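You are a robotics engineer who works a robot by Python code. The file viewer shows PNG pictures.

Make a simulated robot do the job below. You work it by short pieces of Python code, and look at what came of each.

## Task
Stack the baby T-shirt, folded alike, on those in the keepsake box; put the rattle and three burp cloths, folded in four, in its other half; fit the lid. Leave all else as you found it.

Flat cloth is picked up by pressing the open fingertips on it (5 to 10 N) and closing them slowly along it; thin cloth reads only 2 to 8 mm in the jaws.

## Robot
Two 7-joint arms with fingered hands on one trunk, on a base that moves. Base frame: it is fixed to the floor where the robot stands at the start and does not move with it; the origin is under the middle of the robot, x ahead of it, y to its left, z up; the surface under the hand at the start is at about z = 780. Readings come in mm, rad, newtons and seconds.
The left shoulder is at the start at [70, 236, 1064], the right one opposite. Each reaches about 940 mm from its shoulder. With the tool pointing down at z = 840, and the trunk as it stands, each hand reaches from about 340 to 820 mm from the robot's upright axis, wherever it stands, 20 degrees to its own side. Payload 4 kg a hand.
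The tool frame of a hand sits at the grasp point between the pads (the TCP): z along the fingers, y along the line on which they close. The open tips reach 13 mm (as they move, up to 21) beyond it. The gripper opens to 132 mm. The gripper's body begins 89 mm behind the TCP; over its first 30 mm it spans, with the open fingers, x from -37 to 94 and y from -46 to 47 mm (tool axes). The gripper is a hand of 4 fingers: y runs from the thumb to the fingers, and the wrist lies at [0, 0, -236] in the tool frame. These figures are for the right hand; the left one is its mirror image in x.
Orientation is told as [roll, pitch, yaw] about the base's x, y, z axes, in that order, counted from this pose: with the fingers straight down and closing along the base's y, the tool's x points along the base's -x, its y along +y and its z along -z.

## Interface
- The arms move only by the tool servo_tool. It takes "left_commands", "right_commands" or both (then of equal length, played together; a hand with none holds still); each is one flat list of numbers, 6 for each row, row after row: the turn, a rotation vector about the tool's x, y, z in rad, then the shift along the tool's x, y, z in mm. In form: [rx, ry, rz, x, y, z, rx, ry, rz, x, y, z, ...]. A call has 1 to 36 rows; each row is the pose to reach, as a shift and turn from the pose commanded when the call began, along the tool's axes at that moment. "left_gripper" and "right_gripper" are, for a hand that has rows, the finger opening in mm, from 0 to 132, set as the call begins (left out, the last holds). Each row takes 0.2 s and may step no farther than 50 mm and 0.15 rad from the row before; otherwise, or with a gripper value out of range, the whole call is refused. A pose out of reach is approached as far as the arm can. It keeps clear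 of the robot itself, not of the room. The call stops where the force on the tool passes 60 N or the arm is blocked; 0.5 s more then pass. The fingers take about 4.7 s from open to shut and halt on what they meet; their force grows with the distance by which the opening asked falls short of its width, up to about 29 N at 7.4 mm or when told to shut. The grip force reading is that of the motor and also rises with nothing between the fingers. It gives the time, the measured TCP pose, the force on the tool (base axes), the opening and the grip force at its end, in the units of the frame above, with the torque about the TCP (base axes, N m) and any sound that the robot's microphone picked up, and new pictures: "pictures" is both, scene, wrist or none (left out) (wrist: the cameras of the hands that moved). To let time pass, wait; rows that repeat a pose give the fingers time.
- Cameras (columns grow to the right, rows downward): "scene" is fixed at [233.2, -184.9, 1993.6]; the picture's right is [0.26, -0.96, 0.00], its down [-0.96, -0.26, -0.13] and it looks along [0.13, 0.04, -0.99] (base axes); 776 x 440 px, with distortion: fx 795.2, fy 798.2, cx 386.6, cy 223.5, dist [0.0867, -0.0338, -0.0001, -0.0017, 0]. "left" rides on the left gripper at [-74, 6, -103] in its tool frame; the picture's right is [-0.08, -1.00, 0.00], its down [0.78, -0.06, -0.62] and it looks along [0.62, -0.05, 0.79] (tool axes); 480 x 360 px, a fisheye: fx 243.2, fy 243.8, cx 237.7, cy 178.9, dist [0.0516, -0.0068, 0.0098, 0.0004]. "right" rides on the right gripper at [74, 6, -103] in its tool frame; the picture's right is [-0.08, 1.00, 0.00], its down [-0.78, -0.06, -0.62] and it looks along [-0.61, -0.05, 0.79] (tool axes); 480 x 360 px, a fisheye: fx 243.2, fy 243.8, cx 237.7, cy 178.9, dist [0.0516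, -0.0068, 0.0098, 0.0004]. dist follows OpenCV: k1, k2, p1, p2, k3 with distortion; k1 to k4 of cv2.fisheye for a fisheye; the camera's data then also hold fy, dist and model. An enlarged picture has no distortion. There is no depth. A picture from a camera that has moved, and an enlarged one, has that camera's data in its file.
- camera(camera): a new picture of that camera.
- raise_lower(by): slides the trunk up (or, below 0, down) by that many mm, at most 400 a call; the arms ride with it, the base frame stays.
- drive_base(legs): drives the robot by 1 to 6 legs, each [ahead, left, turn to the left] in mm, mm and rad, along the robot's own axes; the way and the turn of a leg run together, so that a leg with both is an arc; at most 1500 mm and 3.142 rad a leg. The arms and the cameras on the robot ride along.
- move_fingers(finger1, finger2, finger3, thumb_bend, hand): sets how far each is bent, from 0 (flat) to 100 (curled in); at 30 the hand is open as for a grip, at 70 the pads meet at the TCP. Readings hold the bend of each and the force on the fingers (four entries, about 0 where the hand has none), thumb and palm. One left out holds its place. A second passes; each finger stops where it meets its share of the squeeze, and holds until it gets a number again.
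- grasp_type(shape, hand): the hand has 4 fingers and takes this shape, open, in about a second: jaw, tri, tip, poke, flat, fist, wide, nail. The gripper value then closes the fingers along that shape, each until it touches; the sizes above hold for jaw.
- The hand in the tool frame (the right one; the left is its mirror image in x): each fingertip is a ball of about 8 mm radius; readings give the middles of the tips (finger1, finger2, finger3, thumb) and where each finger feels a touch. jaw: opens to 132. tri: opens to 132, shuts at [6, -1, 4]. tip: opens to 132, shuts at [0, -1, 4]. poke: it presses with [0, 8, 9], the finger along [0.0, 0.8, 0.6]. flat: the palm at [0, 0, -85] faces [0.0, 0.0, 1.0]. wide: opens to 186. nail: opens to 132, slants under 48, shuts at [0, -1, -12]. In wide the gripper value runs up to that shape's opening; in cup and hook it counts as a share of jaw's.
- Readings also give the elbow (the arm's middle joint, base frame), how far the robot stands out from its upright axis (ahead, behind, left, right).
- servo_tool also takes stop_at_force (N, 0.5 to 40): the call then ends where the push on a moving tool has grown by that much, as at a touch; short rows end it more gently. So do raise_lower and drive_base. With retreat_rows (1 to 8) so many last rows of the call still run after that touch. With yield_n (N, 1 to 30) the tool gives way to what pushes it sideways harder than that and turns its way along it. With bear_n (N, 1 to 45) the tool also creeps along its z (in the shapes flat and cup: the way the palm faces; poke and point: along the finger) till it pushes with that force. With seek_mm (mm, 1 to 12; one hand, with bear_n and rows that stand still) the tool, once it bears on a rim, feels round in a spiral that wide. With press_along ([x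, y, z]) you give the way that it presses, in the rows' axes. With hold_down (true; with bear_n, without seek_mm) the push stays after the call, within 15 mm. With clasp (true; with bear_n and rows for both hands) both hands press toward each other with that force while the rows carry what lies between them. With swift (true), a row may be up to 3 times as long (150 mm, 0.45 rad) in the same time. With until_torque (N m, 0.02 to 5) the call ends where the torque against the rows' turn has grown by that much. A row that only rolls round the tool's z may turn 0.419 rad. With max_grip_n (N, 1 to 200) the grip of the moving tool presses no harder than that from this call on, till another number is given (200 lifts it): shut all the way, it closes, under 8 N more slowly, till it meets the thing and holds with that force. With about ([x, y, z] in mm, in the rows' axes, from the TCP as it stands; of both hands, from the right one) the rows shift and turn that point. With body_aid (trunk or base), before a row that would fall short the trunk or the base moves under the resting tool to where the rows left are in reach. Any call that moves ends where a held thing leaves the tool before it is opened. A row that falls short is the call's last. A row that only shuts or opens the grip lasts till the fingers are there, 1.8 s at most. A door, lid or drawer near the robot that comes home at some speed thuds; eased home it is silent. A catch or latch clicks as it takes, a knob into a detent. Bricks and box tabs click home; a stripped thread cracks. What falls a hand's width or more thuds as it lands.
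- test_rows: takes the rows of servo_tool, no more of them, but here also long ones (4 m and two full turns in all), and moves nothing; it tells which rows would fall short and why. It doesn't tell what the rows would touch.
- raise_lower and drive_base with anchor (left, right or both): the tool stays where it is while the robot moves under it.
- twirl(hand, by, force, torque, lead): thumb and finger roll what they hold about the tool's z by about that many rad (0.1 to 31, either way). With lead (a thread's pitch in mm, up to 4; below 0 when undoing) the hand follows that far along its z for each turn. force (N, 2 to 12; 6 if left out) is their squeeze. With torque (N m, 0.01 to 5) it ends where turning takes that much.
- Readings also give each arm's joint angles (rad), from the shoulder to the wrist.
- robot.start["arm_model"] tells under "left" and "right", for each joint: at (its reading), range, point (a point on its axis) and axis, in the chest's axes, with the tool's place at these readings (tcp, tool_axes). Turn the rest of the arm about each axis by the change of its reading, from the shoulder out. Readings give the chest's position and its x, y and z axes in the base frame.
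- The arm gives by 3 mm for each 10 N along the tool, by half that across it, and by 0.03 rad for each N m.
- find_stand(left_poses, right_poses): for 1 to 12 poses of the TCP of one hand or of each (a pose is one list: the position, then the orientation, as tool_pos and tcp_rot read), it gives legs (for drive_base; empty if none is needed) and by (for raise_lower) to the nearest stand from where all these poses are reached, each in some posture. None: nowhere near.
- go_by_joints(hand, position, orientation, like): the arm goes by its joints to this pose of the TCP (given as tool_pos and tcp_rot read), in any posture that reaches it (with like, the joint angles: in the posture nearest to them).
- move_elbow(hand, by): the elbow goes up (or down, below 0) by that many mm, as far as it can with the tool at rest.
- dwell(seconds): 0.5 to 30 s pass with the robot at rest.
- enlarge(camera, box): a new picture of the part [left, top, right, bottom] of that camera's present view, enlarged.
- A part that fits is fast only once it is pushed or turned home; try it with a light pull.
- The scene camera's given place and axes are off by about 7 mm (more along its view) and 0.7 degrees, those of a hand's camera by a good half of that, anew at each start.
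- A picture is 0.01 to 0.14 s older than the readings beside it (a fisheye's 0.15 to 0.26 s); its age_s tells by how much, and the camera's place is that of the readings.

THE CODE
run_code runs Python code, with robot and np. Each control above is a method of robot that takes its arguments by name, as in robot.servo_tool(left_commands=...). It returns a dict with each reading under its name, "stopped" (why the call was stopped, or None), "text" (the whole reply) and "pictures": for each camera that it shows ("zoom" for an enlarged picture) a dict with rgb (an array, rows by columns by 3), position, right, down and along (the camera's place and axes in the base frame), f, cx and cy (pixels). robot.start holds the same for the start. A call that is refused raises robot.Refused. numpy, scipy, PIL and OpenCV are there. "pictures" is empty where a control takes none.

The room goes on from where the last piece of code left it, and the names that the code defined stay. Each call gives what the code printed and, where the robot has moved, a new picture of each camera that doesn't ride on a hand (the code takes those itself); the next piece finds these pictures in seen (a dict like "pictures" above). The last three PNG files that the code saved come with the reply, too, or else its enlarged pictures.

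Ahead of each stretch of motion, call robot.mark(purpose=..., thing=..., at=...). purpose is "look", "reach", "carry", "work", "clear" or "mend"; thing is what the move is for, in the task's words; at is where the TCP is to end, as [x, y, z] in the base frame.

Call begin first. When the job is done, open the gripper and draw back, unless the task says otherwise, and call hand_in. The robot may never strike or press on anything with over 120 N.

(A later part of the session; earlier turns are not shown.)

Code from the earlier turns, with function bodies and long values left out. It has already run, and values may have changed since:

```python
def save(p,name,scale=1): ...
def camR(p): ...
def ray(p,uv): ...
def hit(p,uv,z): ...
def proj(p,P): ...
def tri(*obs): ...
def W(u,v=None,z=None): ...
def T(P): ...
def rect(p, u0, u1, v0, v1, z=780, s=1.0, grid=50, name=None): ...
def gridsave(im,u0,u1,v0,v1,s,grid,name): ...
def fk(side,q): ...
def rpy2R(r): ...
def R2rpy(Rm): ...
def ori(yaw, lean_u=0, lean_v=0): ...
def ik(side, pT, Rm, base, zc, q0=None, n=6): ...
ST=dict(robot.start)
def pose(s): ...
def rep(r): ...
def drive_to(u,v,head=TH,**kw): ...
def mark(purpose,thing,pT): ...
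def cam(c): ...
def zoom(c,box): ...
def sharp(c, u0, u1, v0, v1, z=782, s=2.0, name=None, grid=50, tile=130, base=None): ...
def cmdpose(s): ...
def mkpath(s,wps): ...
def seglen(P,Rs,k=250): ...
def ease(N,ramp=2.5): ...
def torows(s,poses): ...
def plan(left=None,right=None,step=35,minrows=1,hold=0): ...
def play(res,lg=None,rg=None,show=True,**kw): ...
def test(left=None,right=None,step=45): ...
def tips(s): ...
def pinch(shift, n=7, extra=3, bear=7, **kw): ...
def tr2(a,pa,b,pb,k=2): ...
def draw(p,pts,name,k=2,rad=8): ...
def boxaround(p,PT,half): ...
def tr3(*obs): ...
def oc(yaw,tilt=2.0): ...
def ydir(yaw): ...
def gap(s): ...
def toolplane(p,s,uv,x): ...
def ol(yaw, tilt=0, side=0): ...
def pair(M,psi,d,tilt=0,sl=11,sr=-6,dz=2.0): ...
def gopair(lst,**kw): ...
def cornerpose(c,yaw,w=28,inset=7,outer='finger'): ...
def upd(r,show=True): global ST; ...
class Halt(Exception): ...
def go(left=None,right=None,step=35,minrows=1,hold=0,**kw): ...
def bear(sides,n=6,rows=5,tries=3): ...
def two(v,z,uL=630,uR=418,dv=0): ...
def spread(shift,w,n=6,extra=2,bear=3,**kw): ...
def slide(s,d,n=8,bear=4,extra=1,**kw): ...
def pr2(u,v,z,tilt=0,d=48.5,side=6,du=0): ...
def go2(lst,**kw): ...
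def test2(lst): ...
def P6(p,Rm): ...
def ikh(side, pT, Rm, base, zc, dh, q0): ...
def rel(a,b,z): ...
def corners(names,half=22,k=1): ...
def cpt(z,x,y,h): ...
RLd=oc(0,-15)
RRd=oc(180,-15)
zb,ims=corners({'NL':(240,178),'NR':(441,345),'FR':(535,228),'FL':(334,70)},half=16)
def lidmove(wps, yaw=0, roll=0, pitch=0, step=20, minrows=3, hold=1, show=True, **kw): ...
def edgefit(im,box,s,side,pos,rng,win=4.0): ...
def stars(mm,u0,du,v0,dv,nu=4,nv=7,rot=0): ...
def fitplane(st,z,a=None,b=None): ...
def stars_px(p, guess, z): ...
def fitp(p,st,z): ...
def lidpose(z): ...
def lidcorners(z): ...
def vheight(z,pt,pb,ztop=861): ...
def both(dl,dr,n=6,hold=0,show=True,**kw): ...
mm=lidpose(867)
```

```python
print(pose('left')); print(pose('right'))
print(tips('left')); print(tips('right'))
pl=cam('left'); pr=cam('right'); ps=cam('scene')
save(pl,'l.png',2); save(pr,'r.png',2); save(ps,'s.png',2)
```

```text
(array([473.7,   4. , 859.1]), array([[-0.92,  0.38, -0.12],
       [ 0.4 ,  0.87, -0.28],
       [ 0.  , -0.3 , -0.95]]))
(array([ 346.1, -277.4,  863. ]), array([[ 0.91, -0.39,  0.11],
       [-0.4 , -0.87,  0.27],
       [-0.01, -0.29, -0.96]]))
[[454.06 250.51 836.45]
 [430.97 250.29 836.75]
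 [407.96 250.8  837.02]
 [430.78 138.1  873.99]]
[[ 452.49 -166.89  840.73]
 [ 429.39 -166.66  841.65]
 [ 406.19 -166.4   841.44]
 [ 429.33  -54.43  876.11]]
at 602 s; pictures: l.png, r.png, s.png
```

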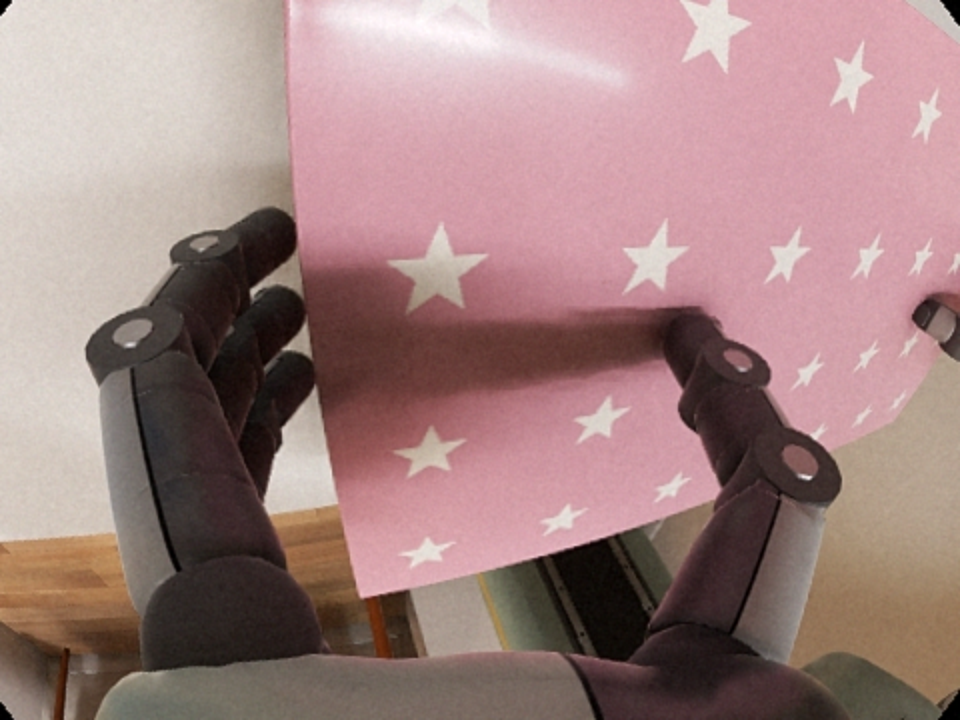

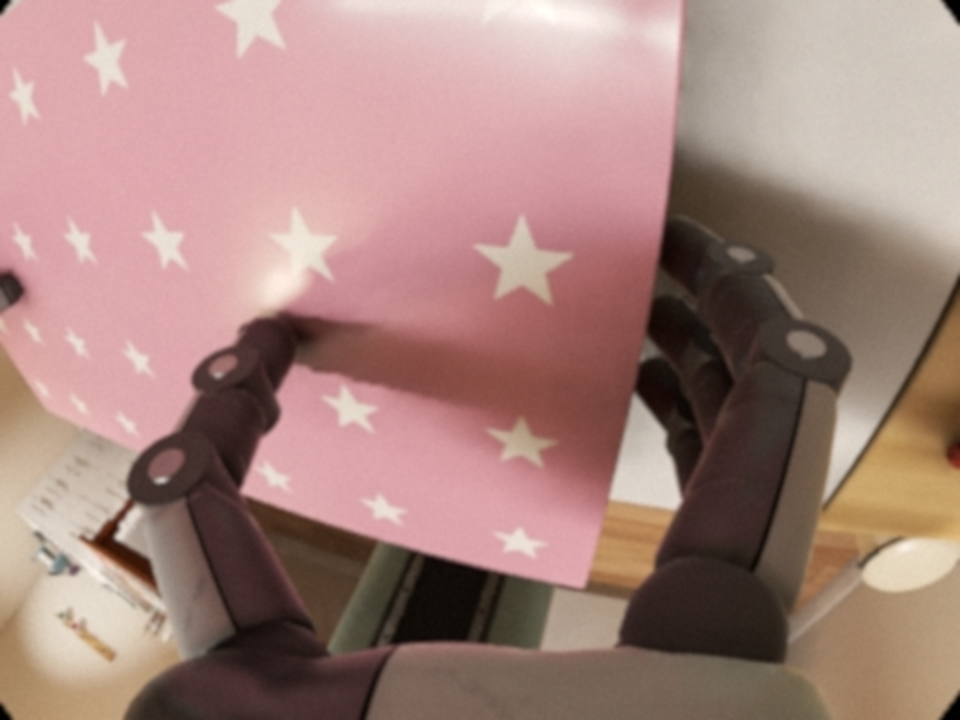

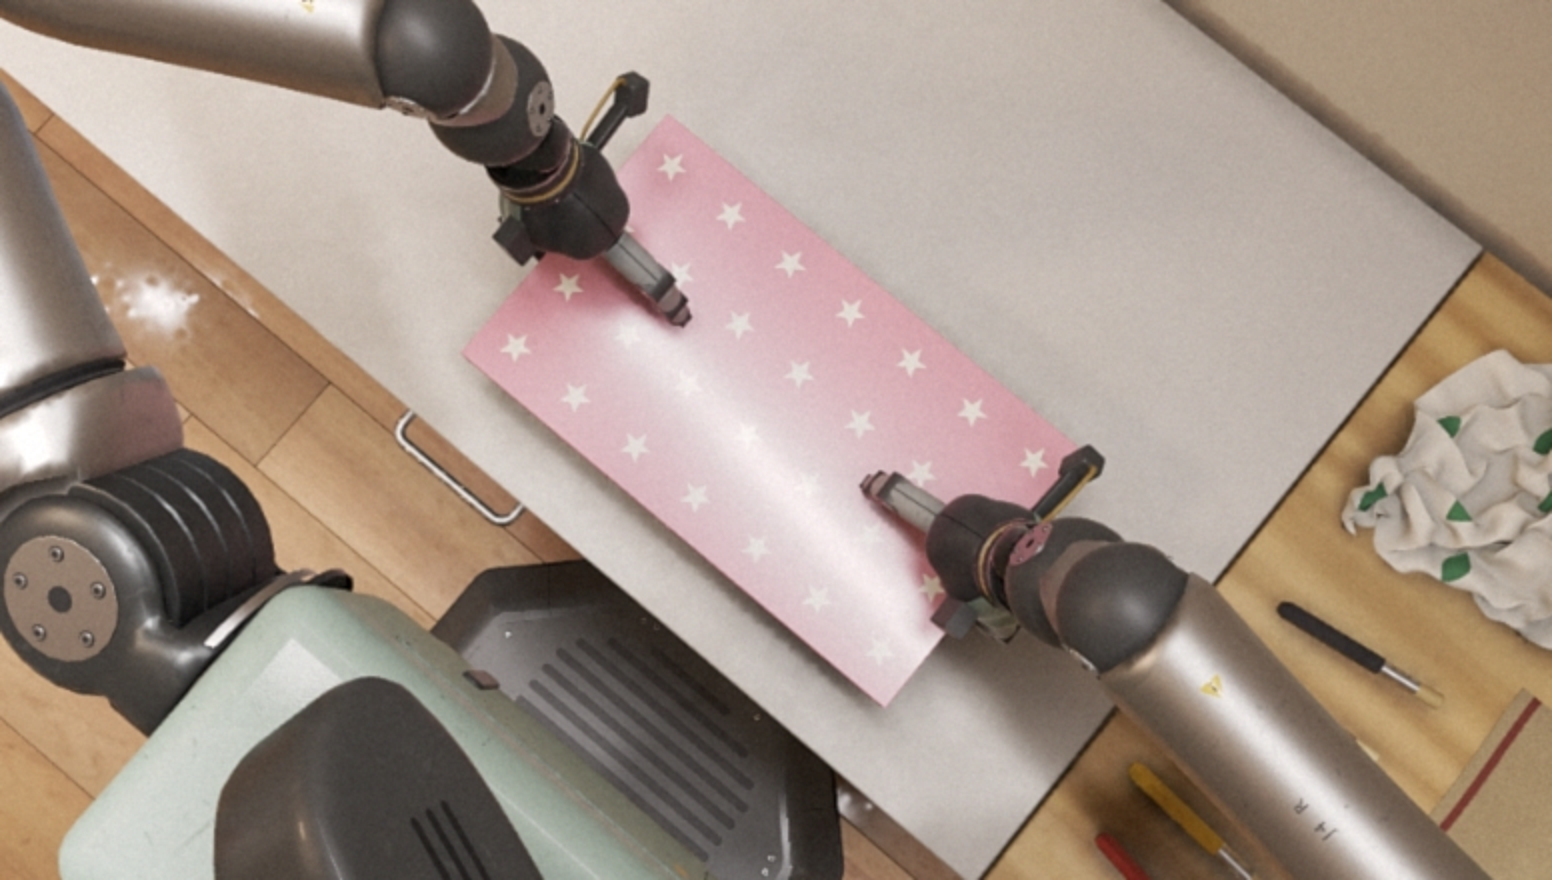

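```python
mark('work','lid',(430,41,860))
t0={s:np.array(tips(s)[3]) for s in ('left','right')}
r=upd(robot.servo_tool(left_commands=[0]*6*6,right_commands=[0]*6*6,bear_n=20,press_along=[0,0.295,0.955]))
print(r['text'])
for s in ('left','right'): print(s, t0[s], tips(s)[3])
mm=lidpose(867)
```

```text
t 603.8 stopped None
  l [431.3 195.9 855.3] yaw 0.0 z [ 0.   -0.32 -0.95] F [-0.8  5.1 18.2] w 99.7 g 0.1 ff [0.0, 0.0, 0.1, 0.0, 18.7, 0.1] q [2.0, 1.15, -2.12, 2.3, -1.04, 0.17, -2.01]
  r [ 428.9 -113.2  859.8] yaw -179.9 z [-0.01  0.3  -0.95] F [-0.1 -4.3 19.2] w 99.9 g 0.0 ff [0.2, 0.1, 0.0, 0.0, 19.5, 0.0] q [1.86, 0.76, -1.93, 2.3, -1.01, 0.07, -1.62]
  | left joints allow a turn about the tool's z of: [1.047, -4.887] | right joints allow a turn about the tool's z of: [4.538, -1.396] | stops so far: 1
clock: 603.8
left_tool_pos: [473.7, 3.5, 855.3]
left_tcp_rot: [-0.331, -0.003, -0.417]
left_contact_force: [1.3, 5.0, 18.2]
left_mean force: [0.65, 3.24, 14.13]
left_ft_torque: [-1.12, 0.49, -0.05]
left_gripper_width: 99.7
left_grasp_force: 0.1
left_shape: jaw
left_bend: [40.0, 40.0, 40.0, 40.0]
left_finger forces: [0.0, 0.0, 0.1, 0.0, 18.7, 0.1]
left_fingertips: [[-23.2, 58.4, 5.2], [-0.1, 58.2, 5.0], [22.9, 58.7, 4.6], [-0.1, -61.7, 2.8]]
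left_touch: [-, -, -, [0.4, -60.8, 9.5]]
left_joint angles: [1.997, 1.152, -2.122, 2.299, -1.04, 0.166, -2.011]
left_elbow: [455.0, 368.1, 1216.9]
right_tool_pos: [345.8, -277.9, 859.8]
right_tcp_rot: [-0.307, -0.005, 2.726]
right_contact_force: [-1.8, -3.9, 19.2]
right_mean force: [-0.79, -2.79, 15.37]
right_ft_torque: [1.15, -0.47, 0.01]
right_gripper_width: 99.9
right_grasp_force: 0.0
right_shape: jaw
right_bend: [40.0, 40.0, 40.0, 40.0]
right_finger forces: [0.2, 0.1, 0.0, 0.0, 19.5, 0.0]
right_fingertips: [[23.5, 58.4, 5.2], [0.4, 57.9, 4.6], [-22.8, 57.7, 5.1], [0.3, -61.6, 2.5]]
right_touch: [-, -, -, [0.1, -63.3, 10.0]]
right_joint angles: [1.857, 0.764, -1.934, 2.297, -1.007, 0.072, -1.625]
right_elbow: [145.2, -584.9, 1230.0]
left joints allow a turn about the tool's z of: [1.047, -4.887]
right joints allow a turn about the tool's z of: [4.538, -1.396]
trunk travel left (down, up): [-643.0, 297.0]
robot x, y, heading: [26.5, -33.6, -0.415]
stands out: [490.0, 290.0, 620.0, 530.0]
chest position: [26.4, -34.8, 1163.5]
chest axes: [[0.9135, -0.4068, -0.0002], [0.4068, 0.9135, 0.0], [0.0002, -0.0001, 1.0]]
stops so far: 1
left [430.78 138.1  873.99] [431.48 136.61 872.7 ]
right [429.33 -54.43 876.11] [429.12 -53.75 876.03]
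(15, array([ 0.27, -0.17, -0.51]), array([430.2,  42.1, 868.9]), 'b/a 0.9771', np.float64(0.04))
(17, array([ 0.29, -0.24, -0.52]), array([429.9,  41.3, 870.6]), 'b/a 0.9753', np.float64(0.012))
at 604 s; pictures: scene, 1722_zoom.png, 1723_zoom.png, 1724_zoom.png
```

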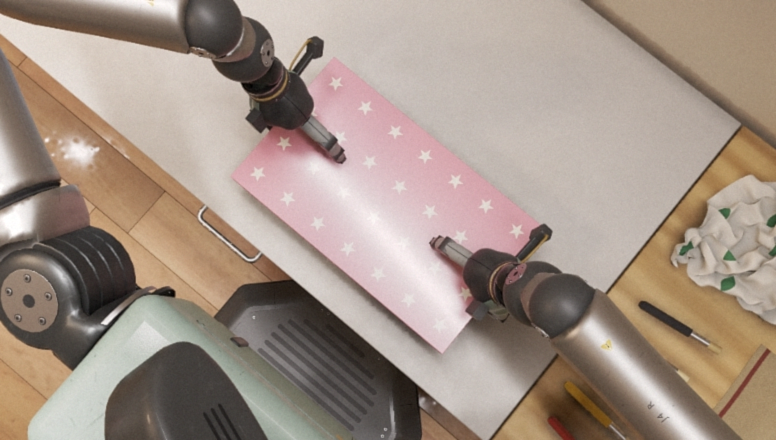

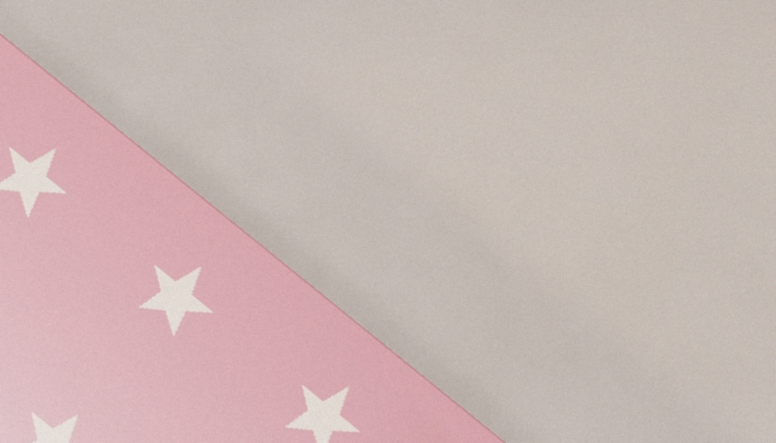

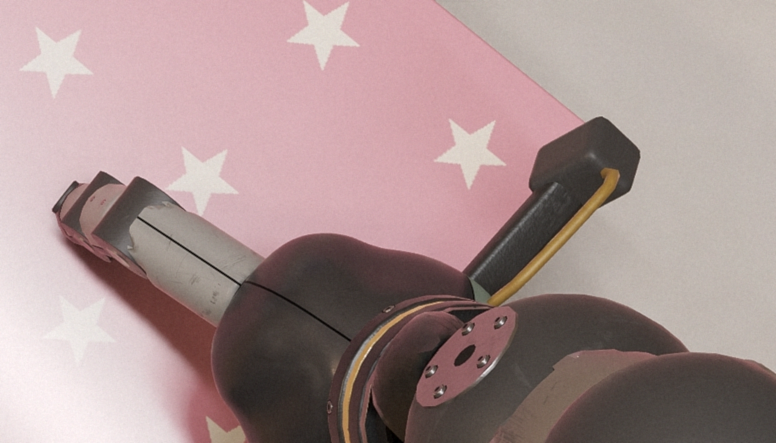

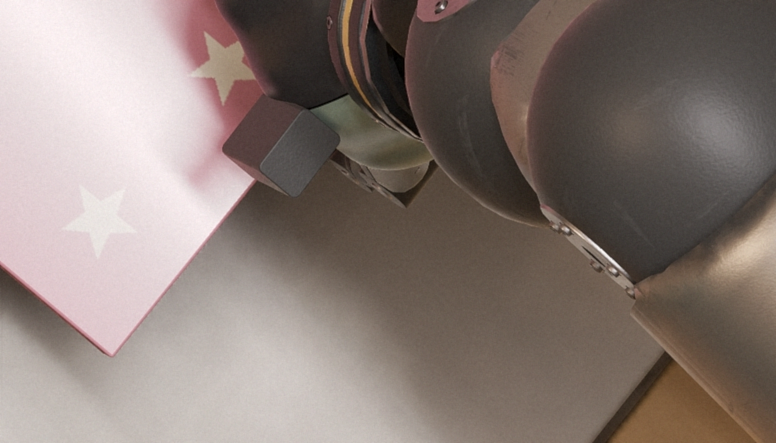

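```python
Lw=[((431,203,900),RLd),((431,240,950),RLd),((431,320,975),RLd)]
Rw=[((429,-120,905),RRd),((429,-157,955),RRd),((429,-235,980),RRd)]
print(test(Lw,Rw))
```

```text
every row is in reach
left fingertips at the last pose, as now bent (base frame): [[567.0, 155.0, 959.0], [546.0, 164.0, 959.0], [525.0, 174.0, 959.0], [499.0, 59.0, 988.0]]
right fingertips at the last pose, as now bent (base frame): [[296.0, -448.0, 964.0], [275.0, -438.0, 964.0], [254.0, -429.0, 964.0], [322.0, -333.0, 992.0]]
None
at 604 s; pictures: scene
```

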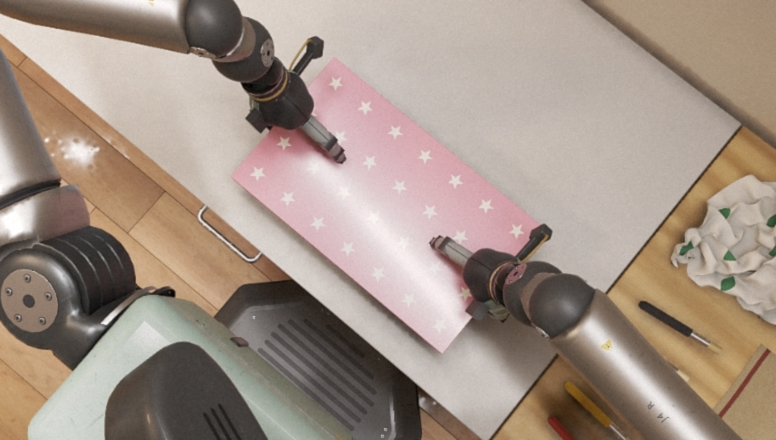

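```python
mark('clear','lid',(431,320,975))
r=go(Lw,Rw,step=30,lg=132,rg=132)
pl=cam('left'); pr=cam('right')
save(pl,'l.png',2); save(pr,'r.png',2)
mm=lidpose(867)
save(cam('scene'),'s.png',2)
```

```text
t 606.7 stopped None
  l [431.5 316.6 977.4] yaw 0.1 z [-0.   -0.22 -0.98] F [ 0.4  0.2 -0.5] w 131.6 g 0.0 ff [0.1, 0.1, 0.1, 0.1, 0.0, 0.0] q [2.55, 1.3, -2.27, 2.19, -1.48, 0.49, -2.28]
  r [ 429.7 -232.5  982.1] yaw -179.9 z [-0.01  0.22 -0.98] F [-0.3  0.3 -0.4] w 131.8 g 0.0 ff [0.0, 0.1, 0.1, 0.0, 0.0, 0.1] q [2.27, 1.05, -1.94, 2.33, -1.29, 0.48, -1.82]
  | left joints allow a turn about the tool's z of: [0.698, -5.236] | right joints allow a turn about the tool's z of: [4.712, -1.047] | stops so far: 1
(19, array([ 0.15, -0.85, -0.54]), array([430.5,  42.4, 866.8]), 'b/a 0.9797', np.float64(0.04))
(22, array([ 0.19, -0.5 , -0.53]), array([429.9,  41.3, 870.8]), 'b/a 0.9761', np.float64(0.015))
at 607 s; pictures: scene, l.png, r.png, s.png
```

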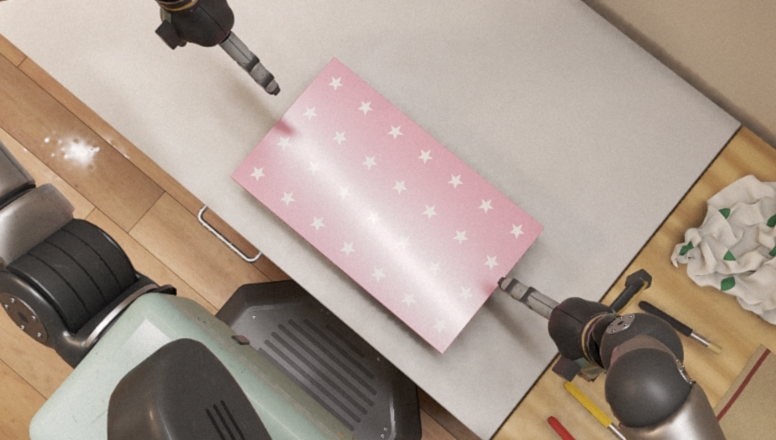

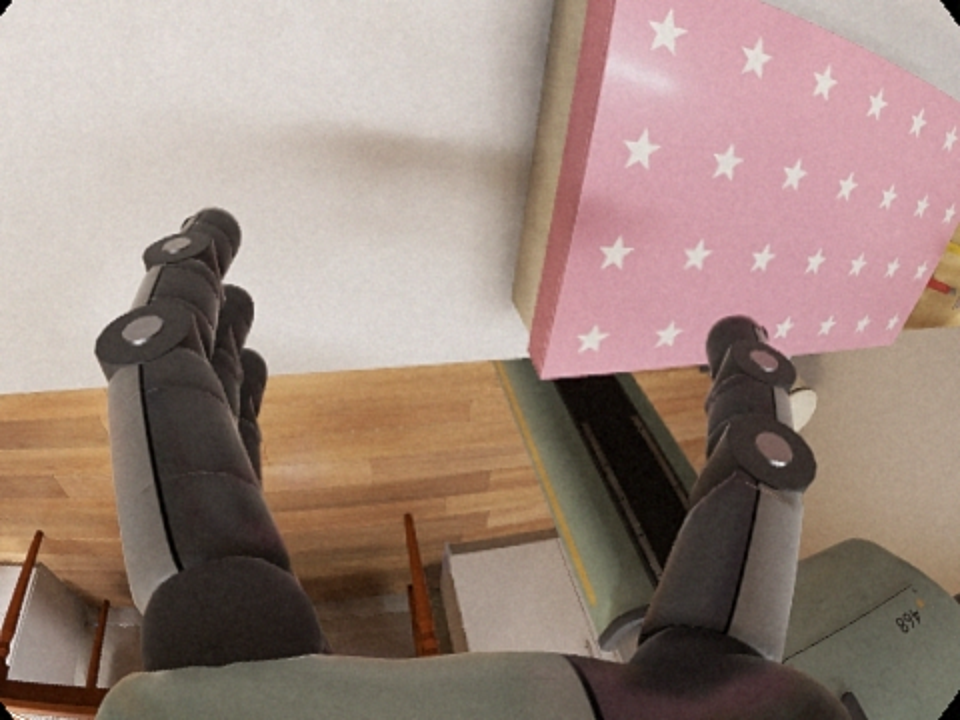

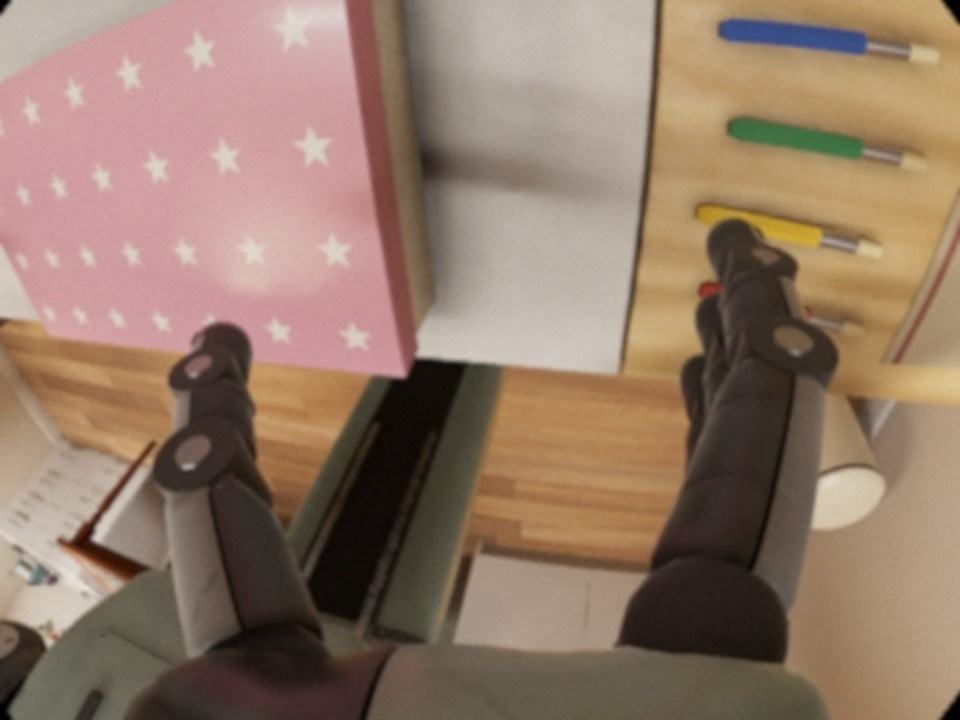

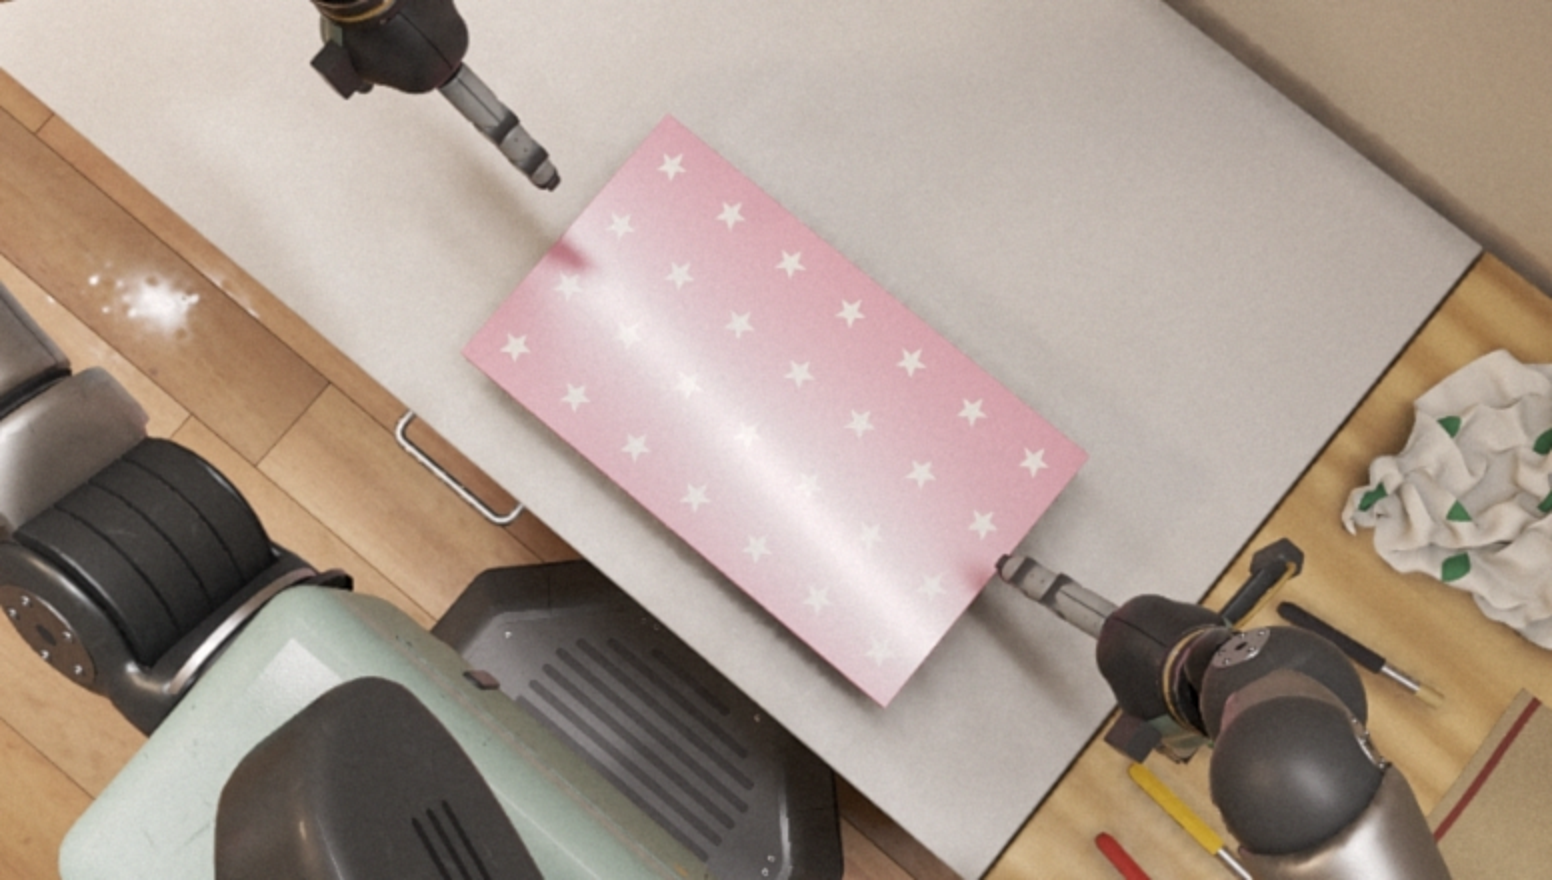

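```python
from PIL import Image
zl=zoom('left',[230,0,370,200]); zr=zoom('right',[120,0,260,200])
a=np.array(zl['rgb']); b=np.array(zr['rgb'])
h=min(a.shape[0],b.shape[0])
Image.fromarray(np.hstack([a[:h],b[:h]]).astype(np.uint8)).resize((2*(a.shape[1]+b.shape[1]),2*h)).save('ends.png')
s0=np.array(robot.start['pictures']['scene']['rgb']); s1=np.array(cam('scene')['rgb'])
Image.fromarray(np.vstack([s0,s1]).astype(np.uint8)).resize((1164,1320)).save('cmp.png')
```

```text
at 607 s; pictures: ends.png, cmp.png
```

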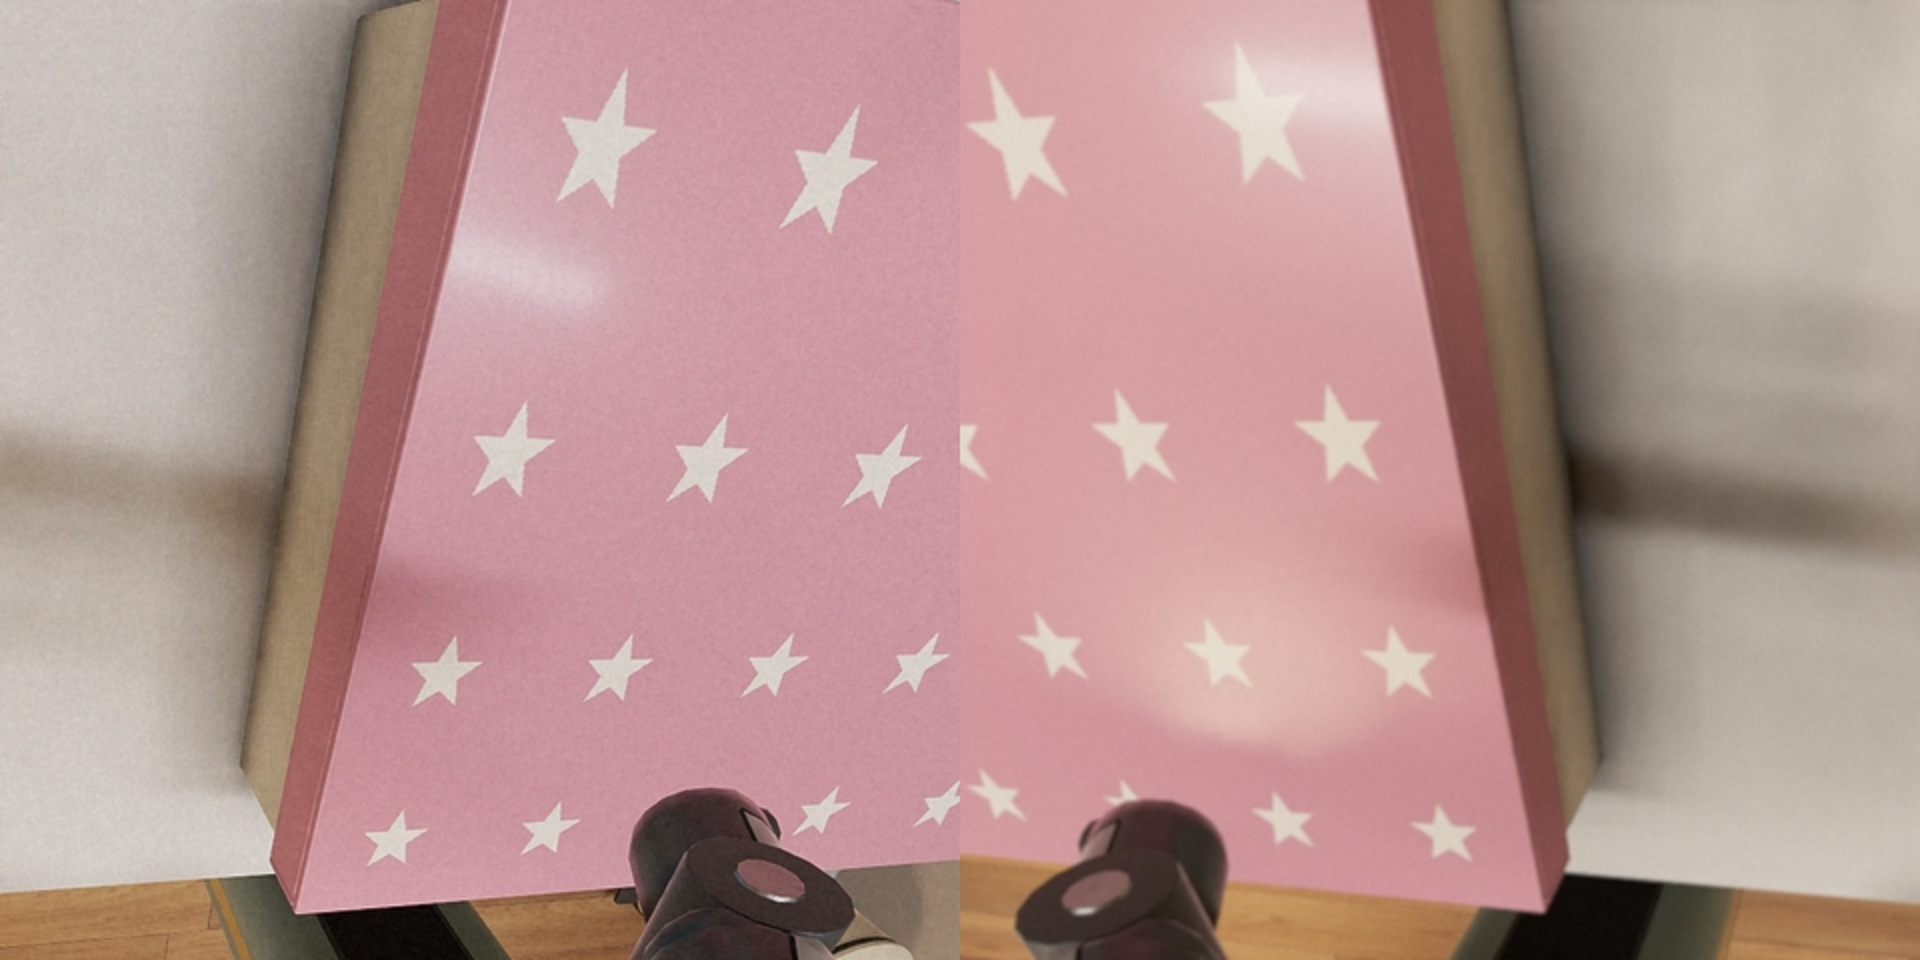

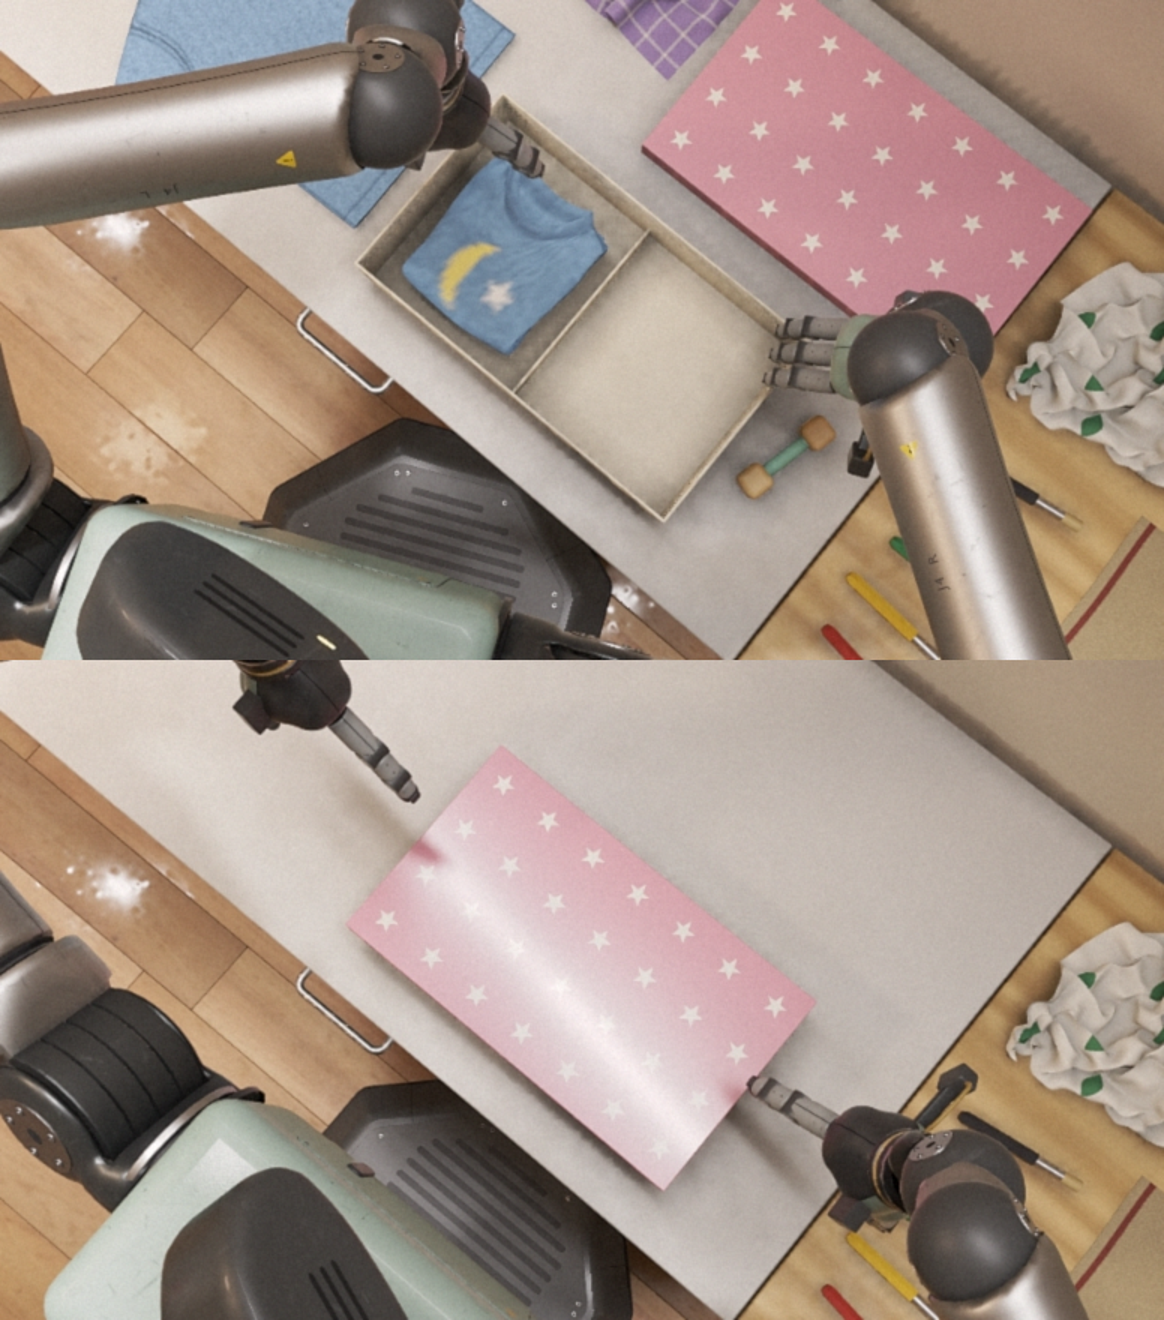

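Request:
hand_in()

```text
Handed in.
```

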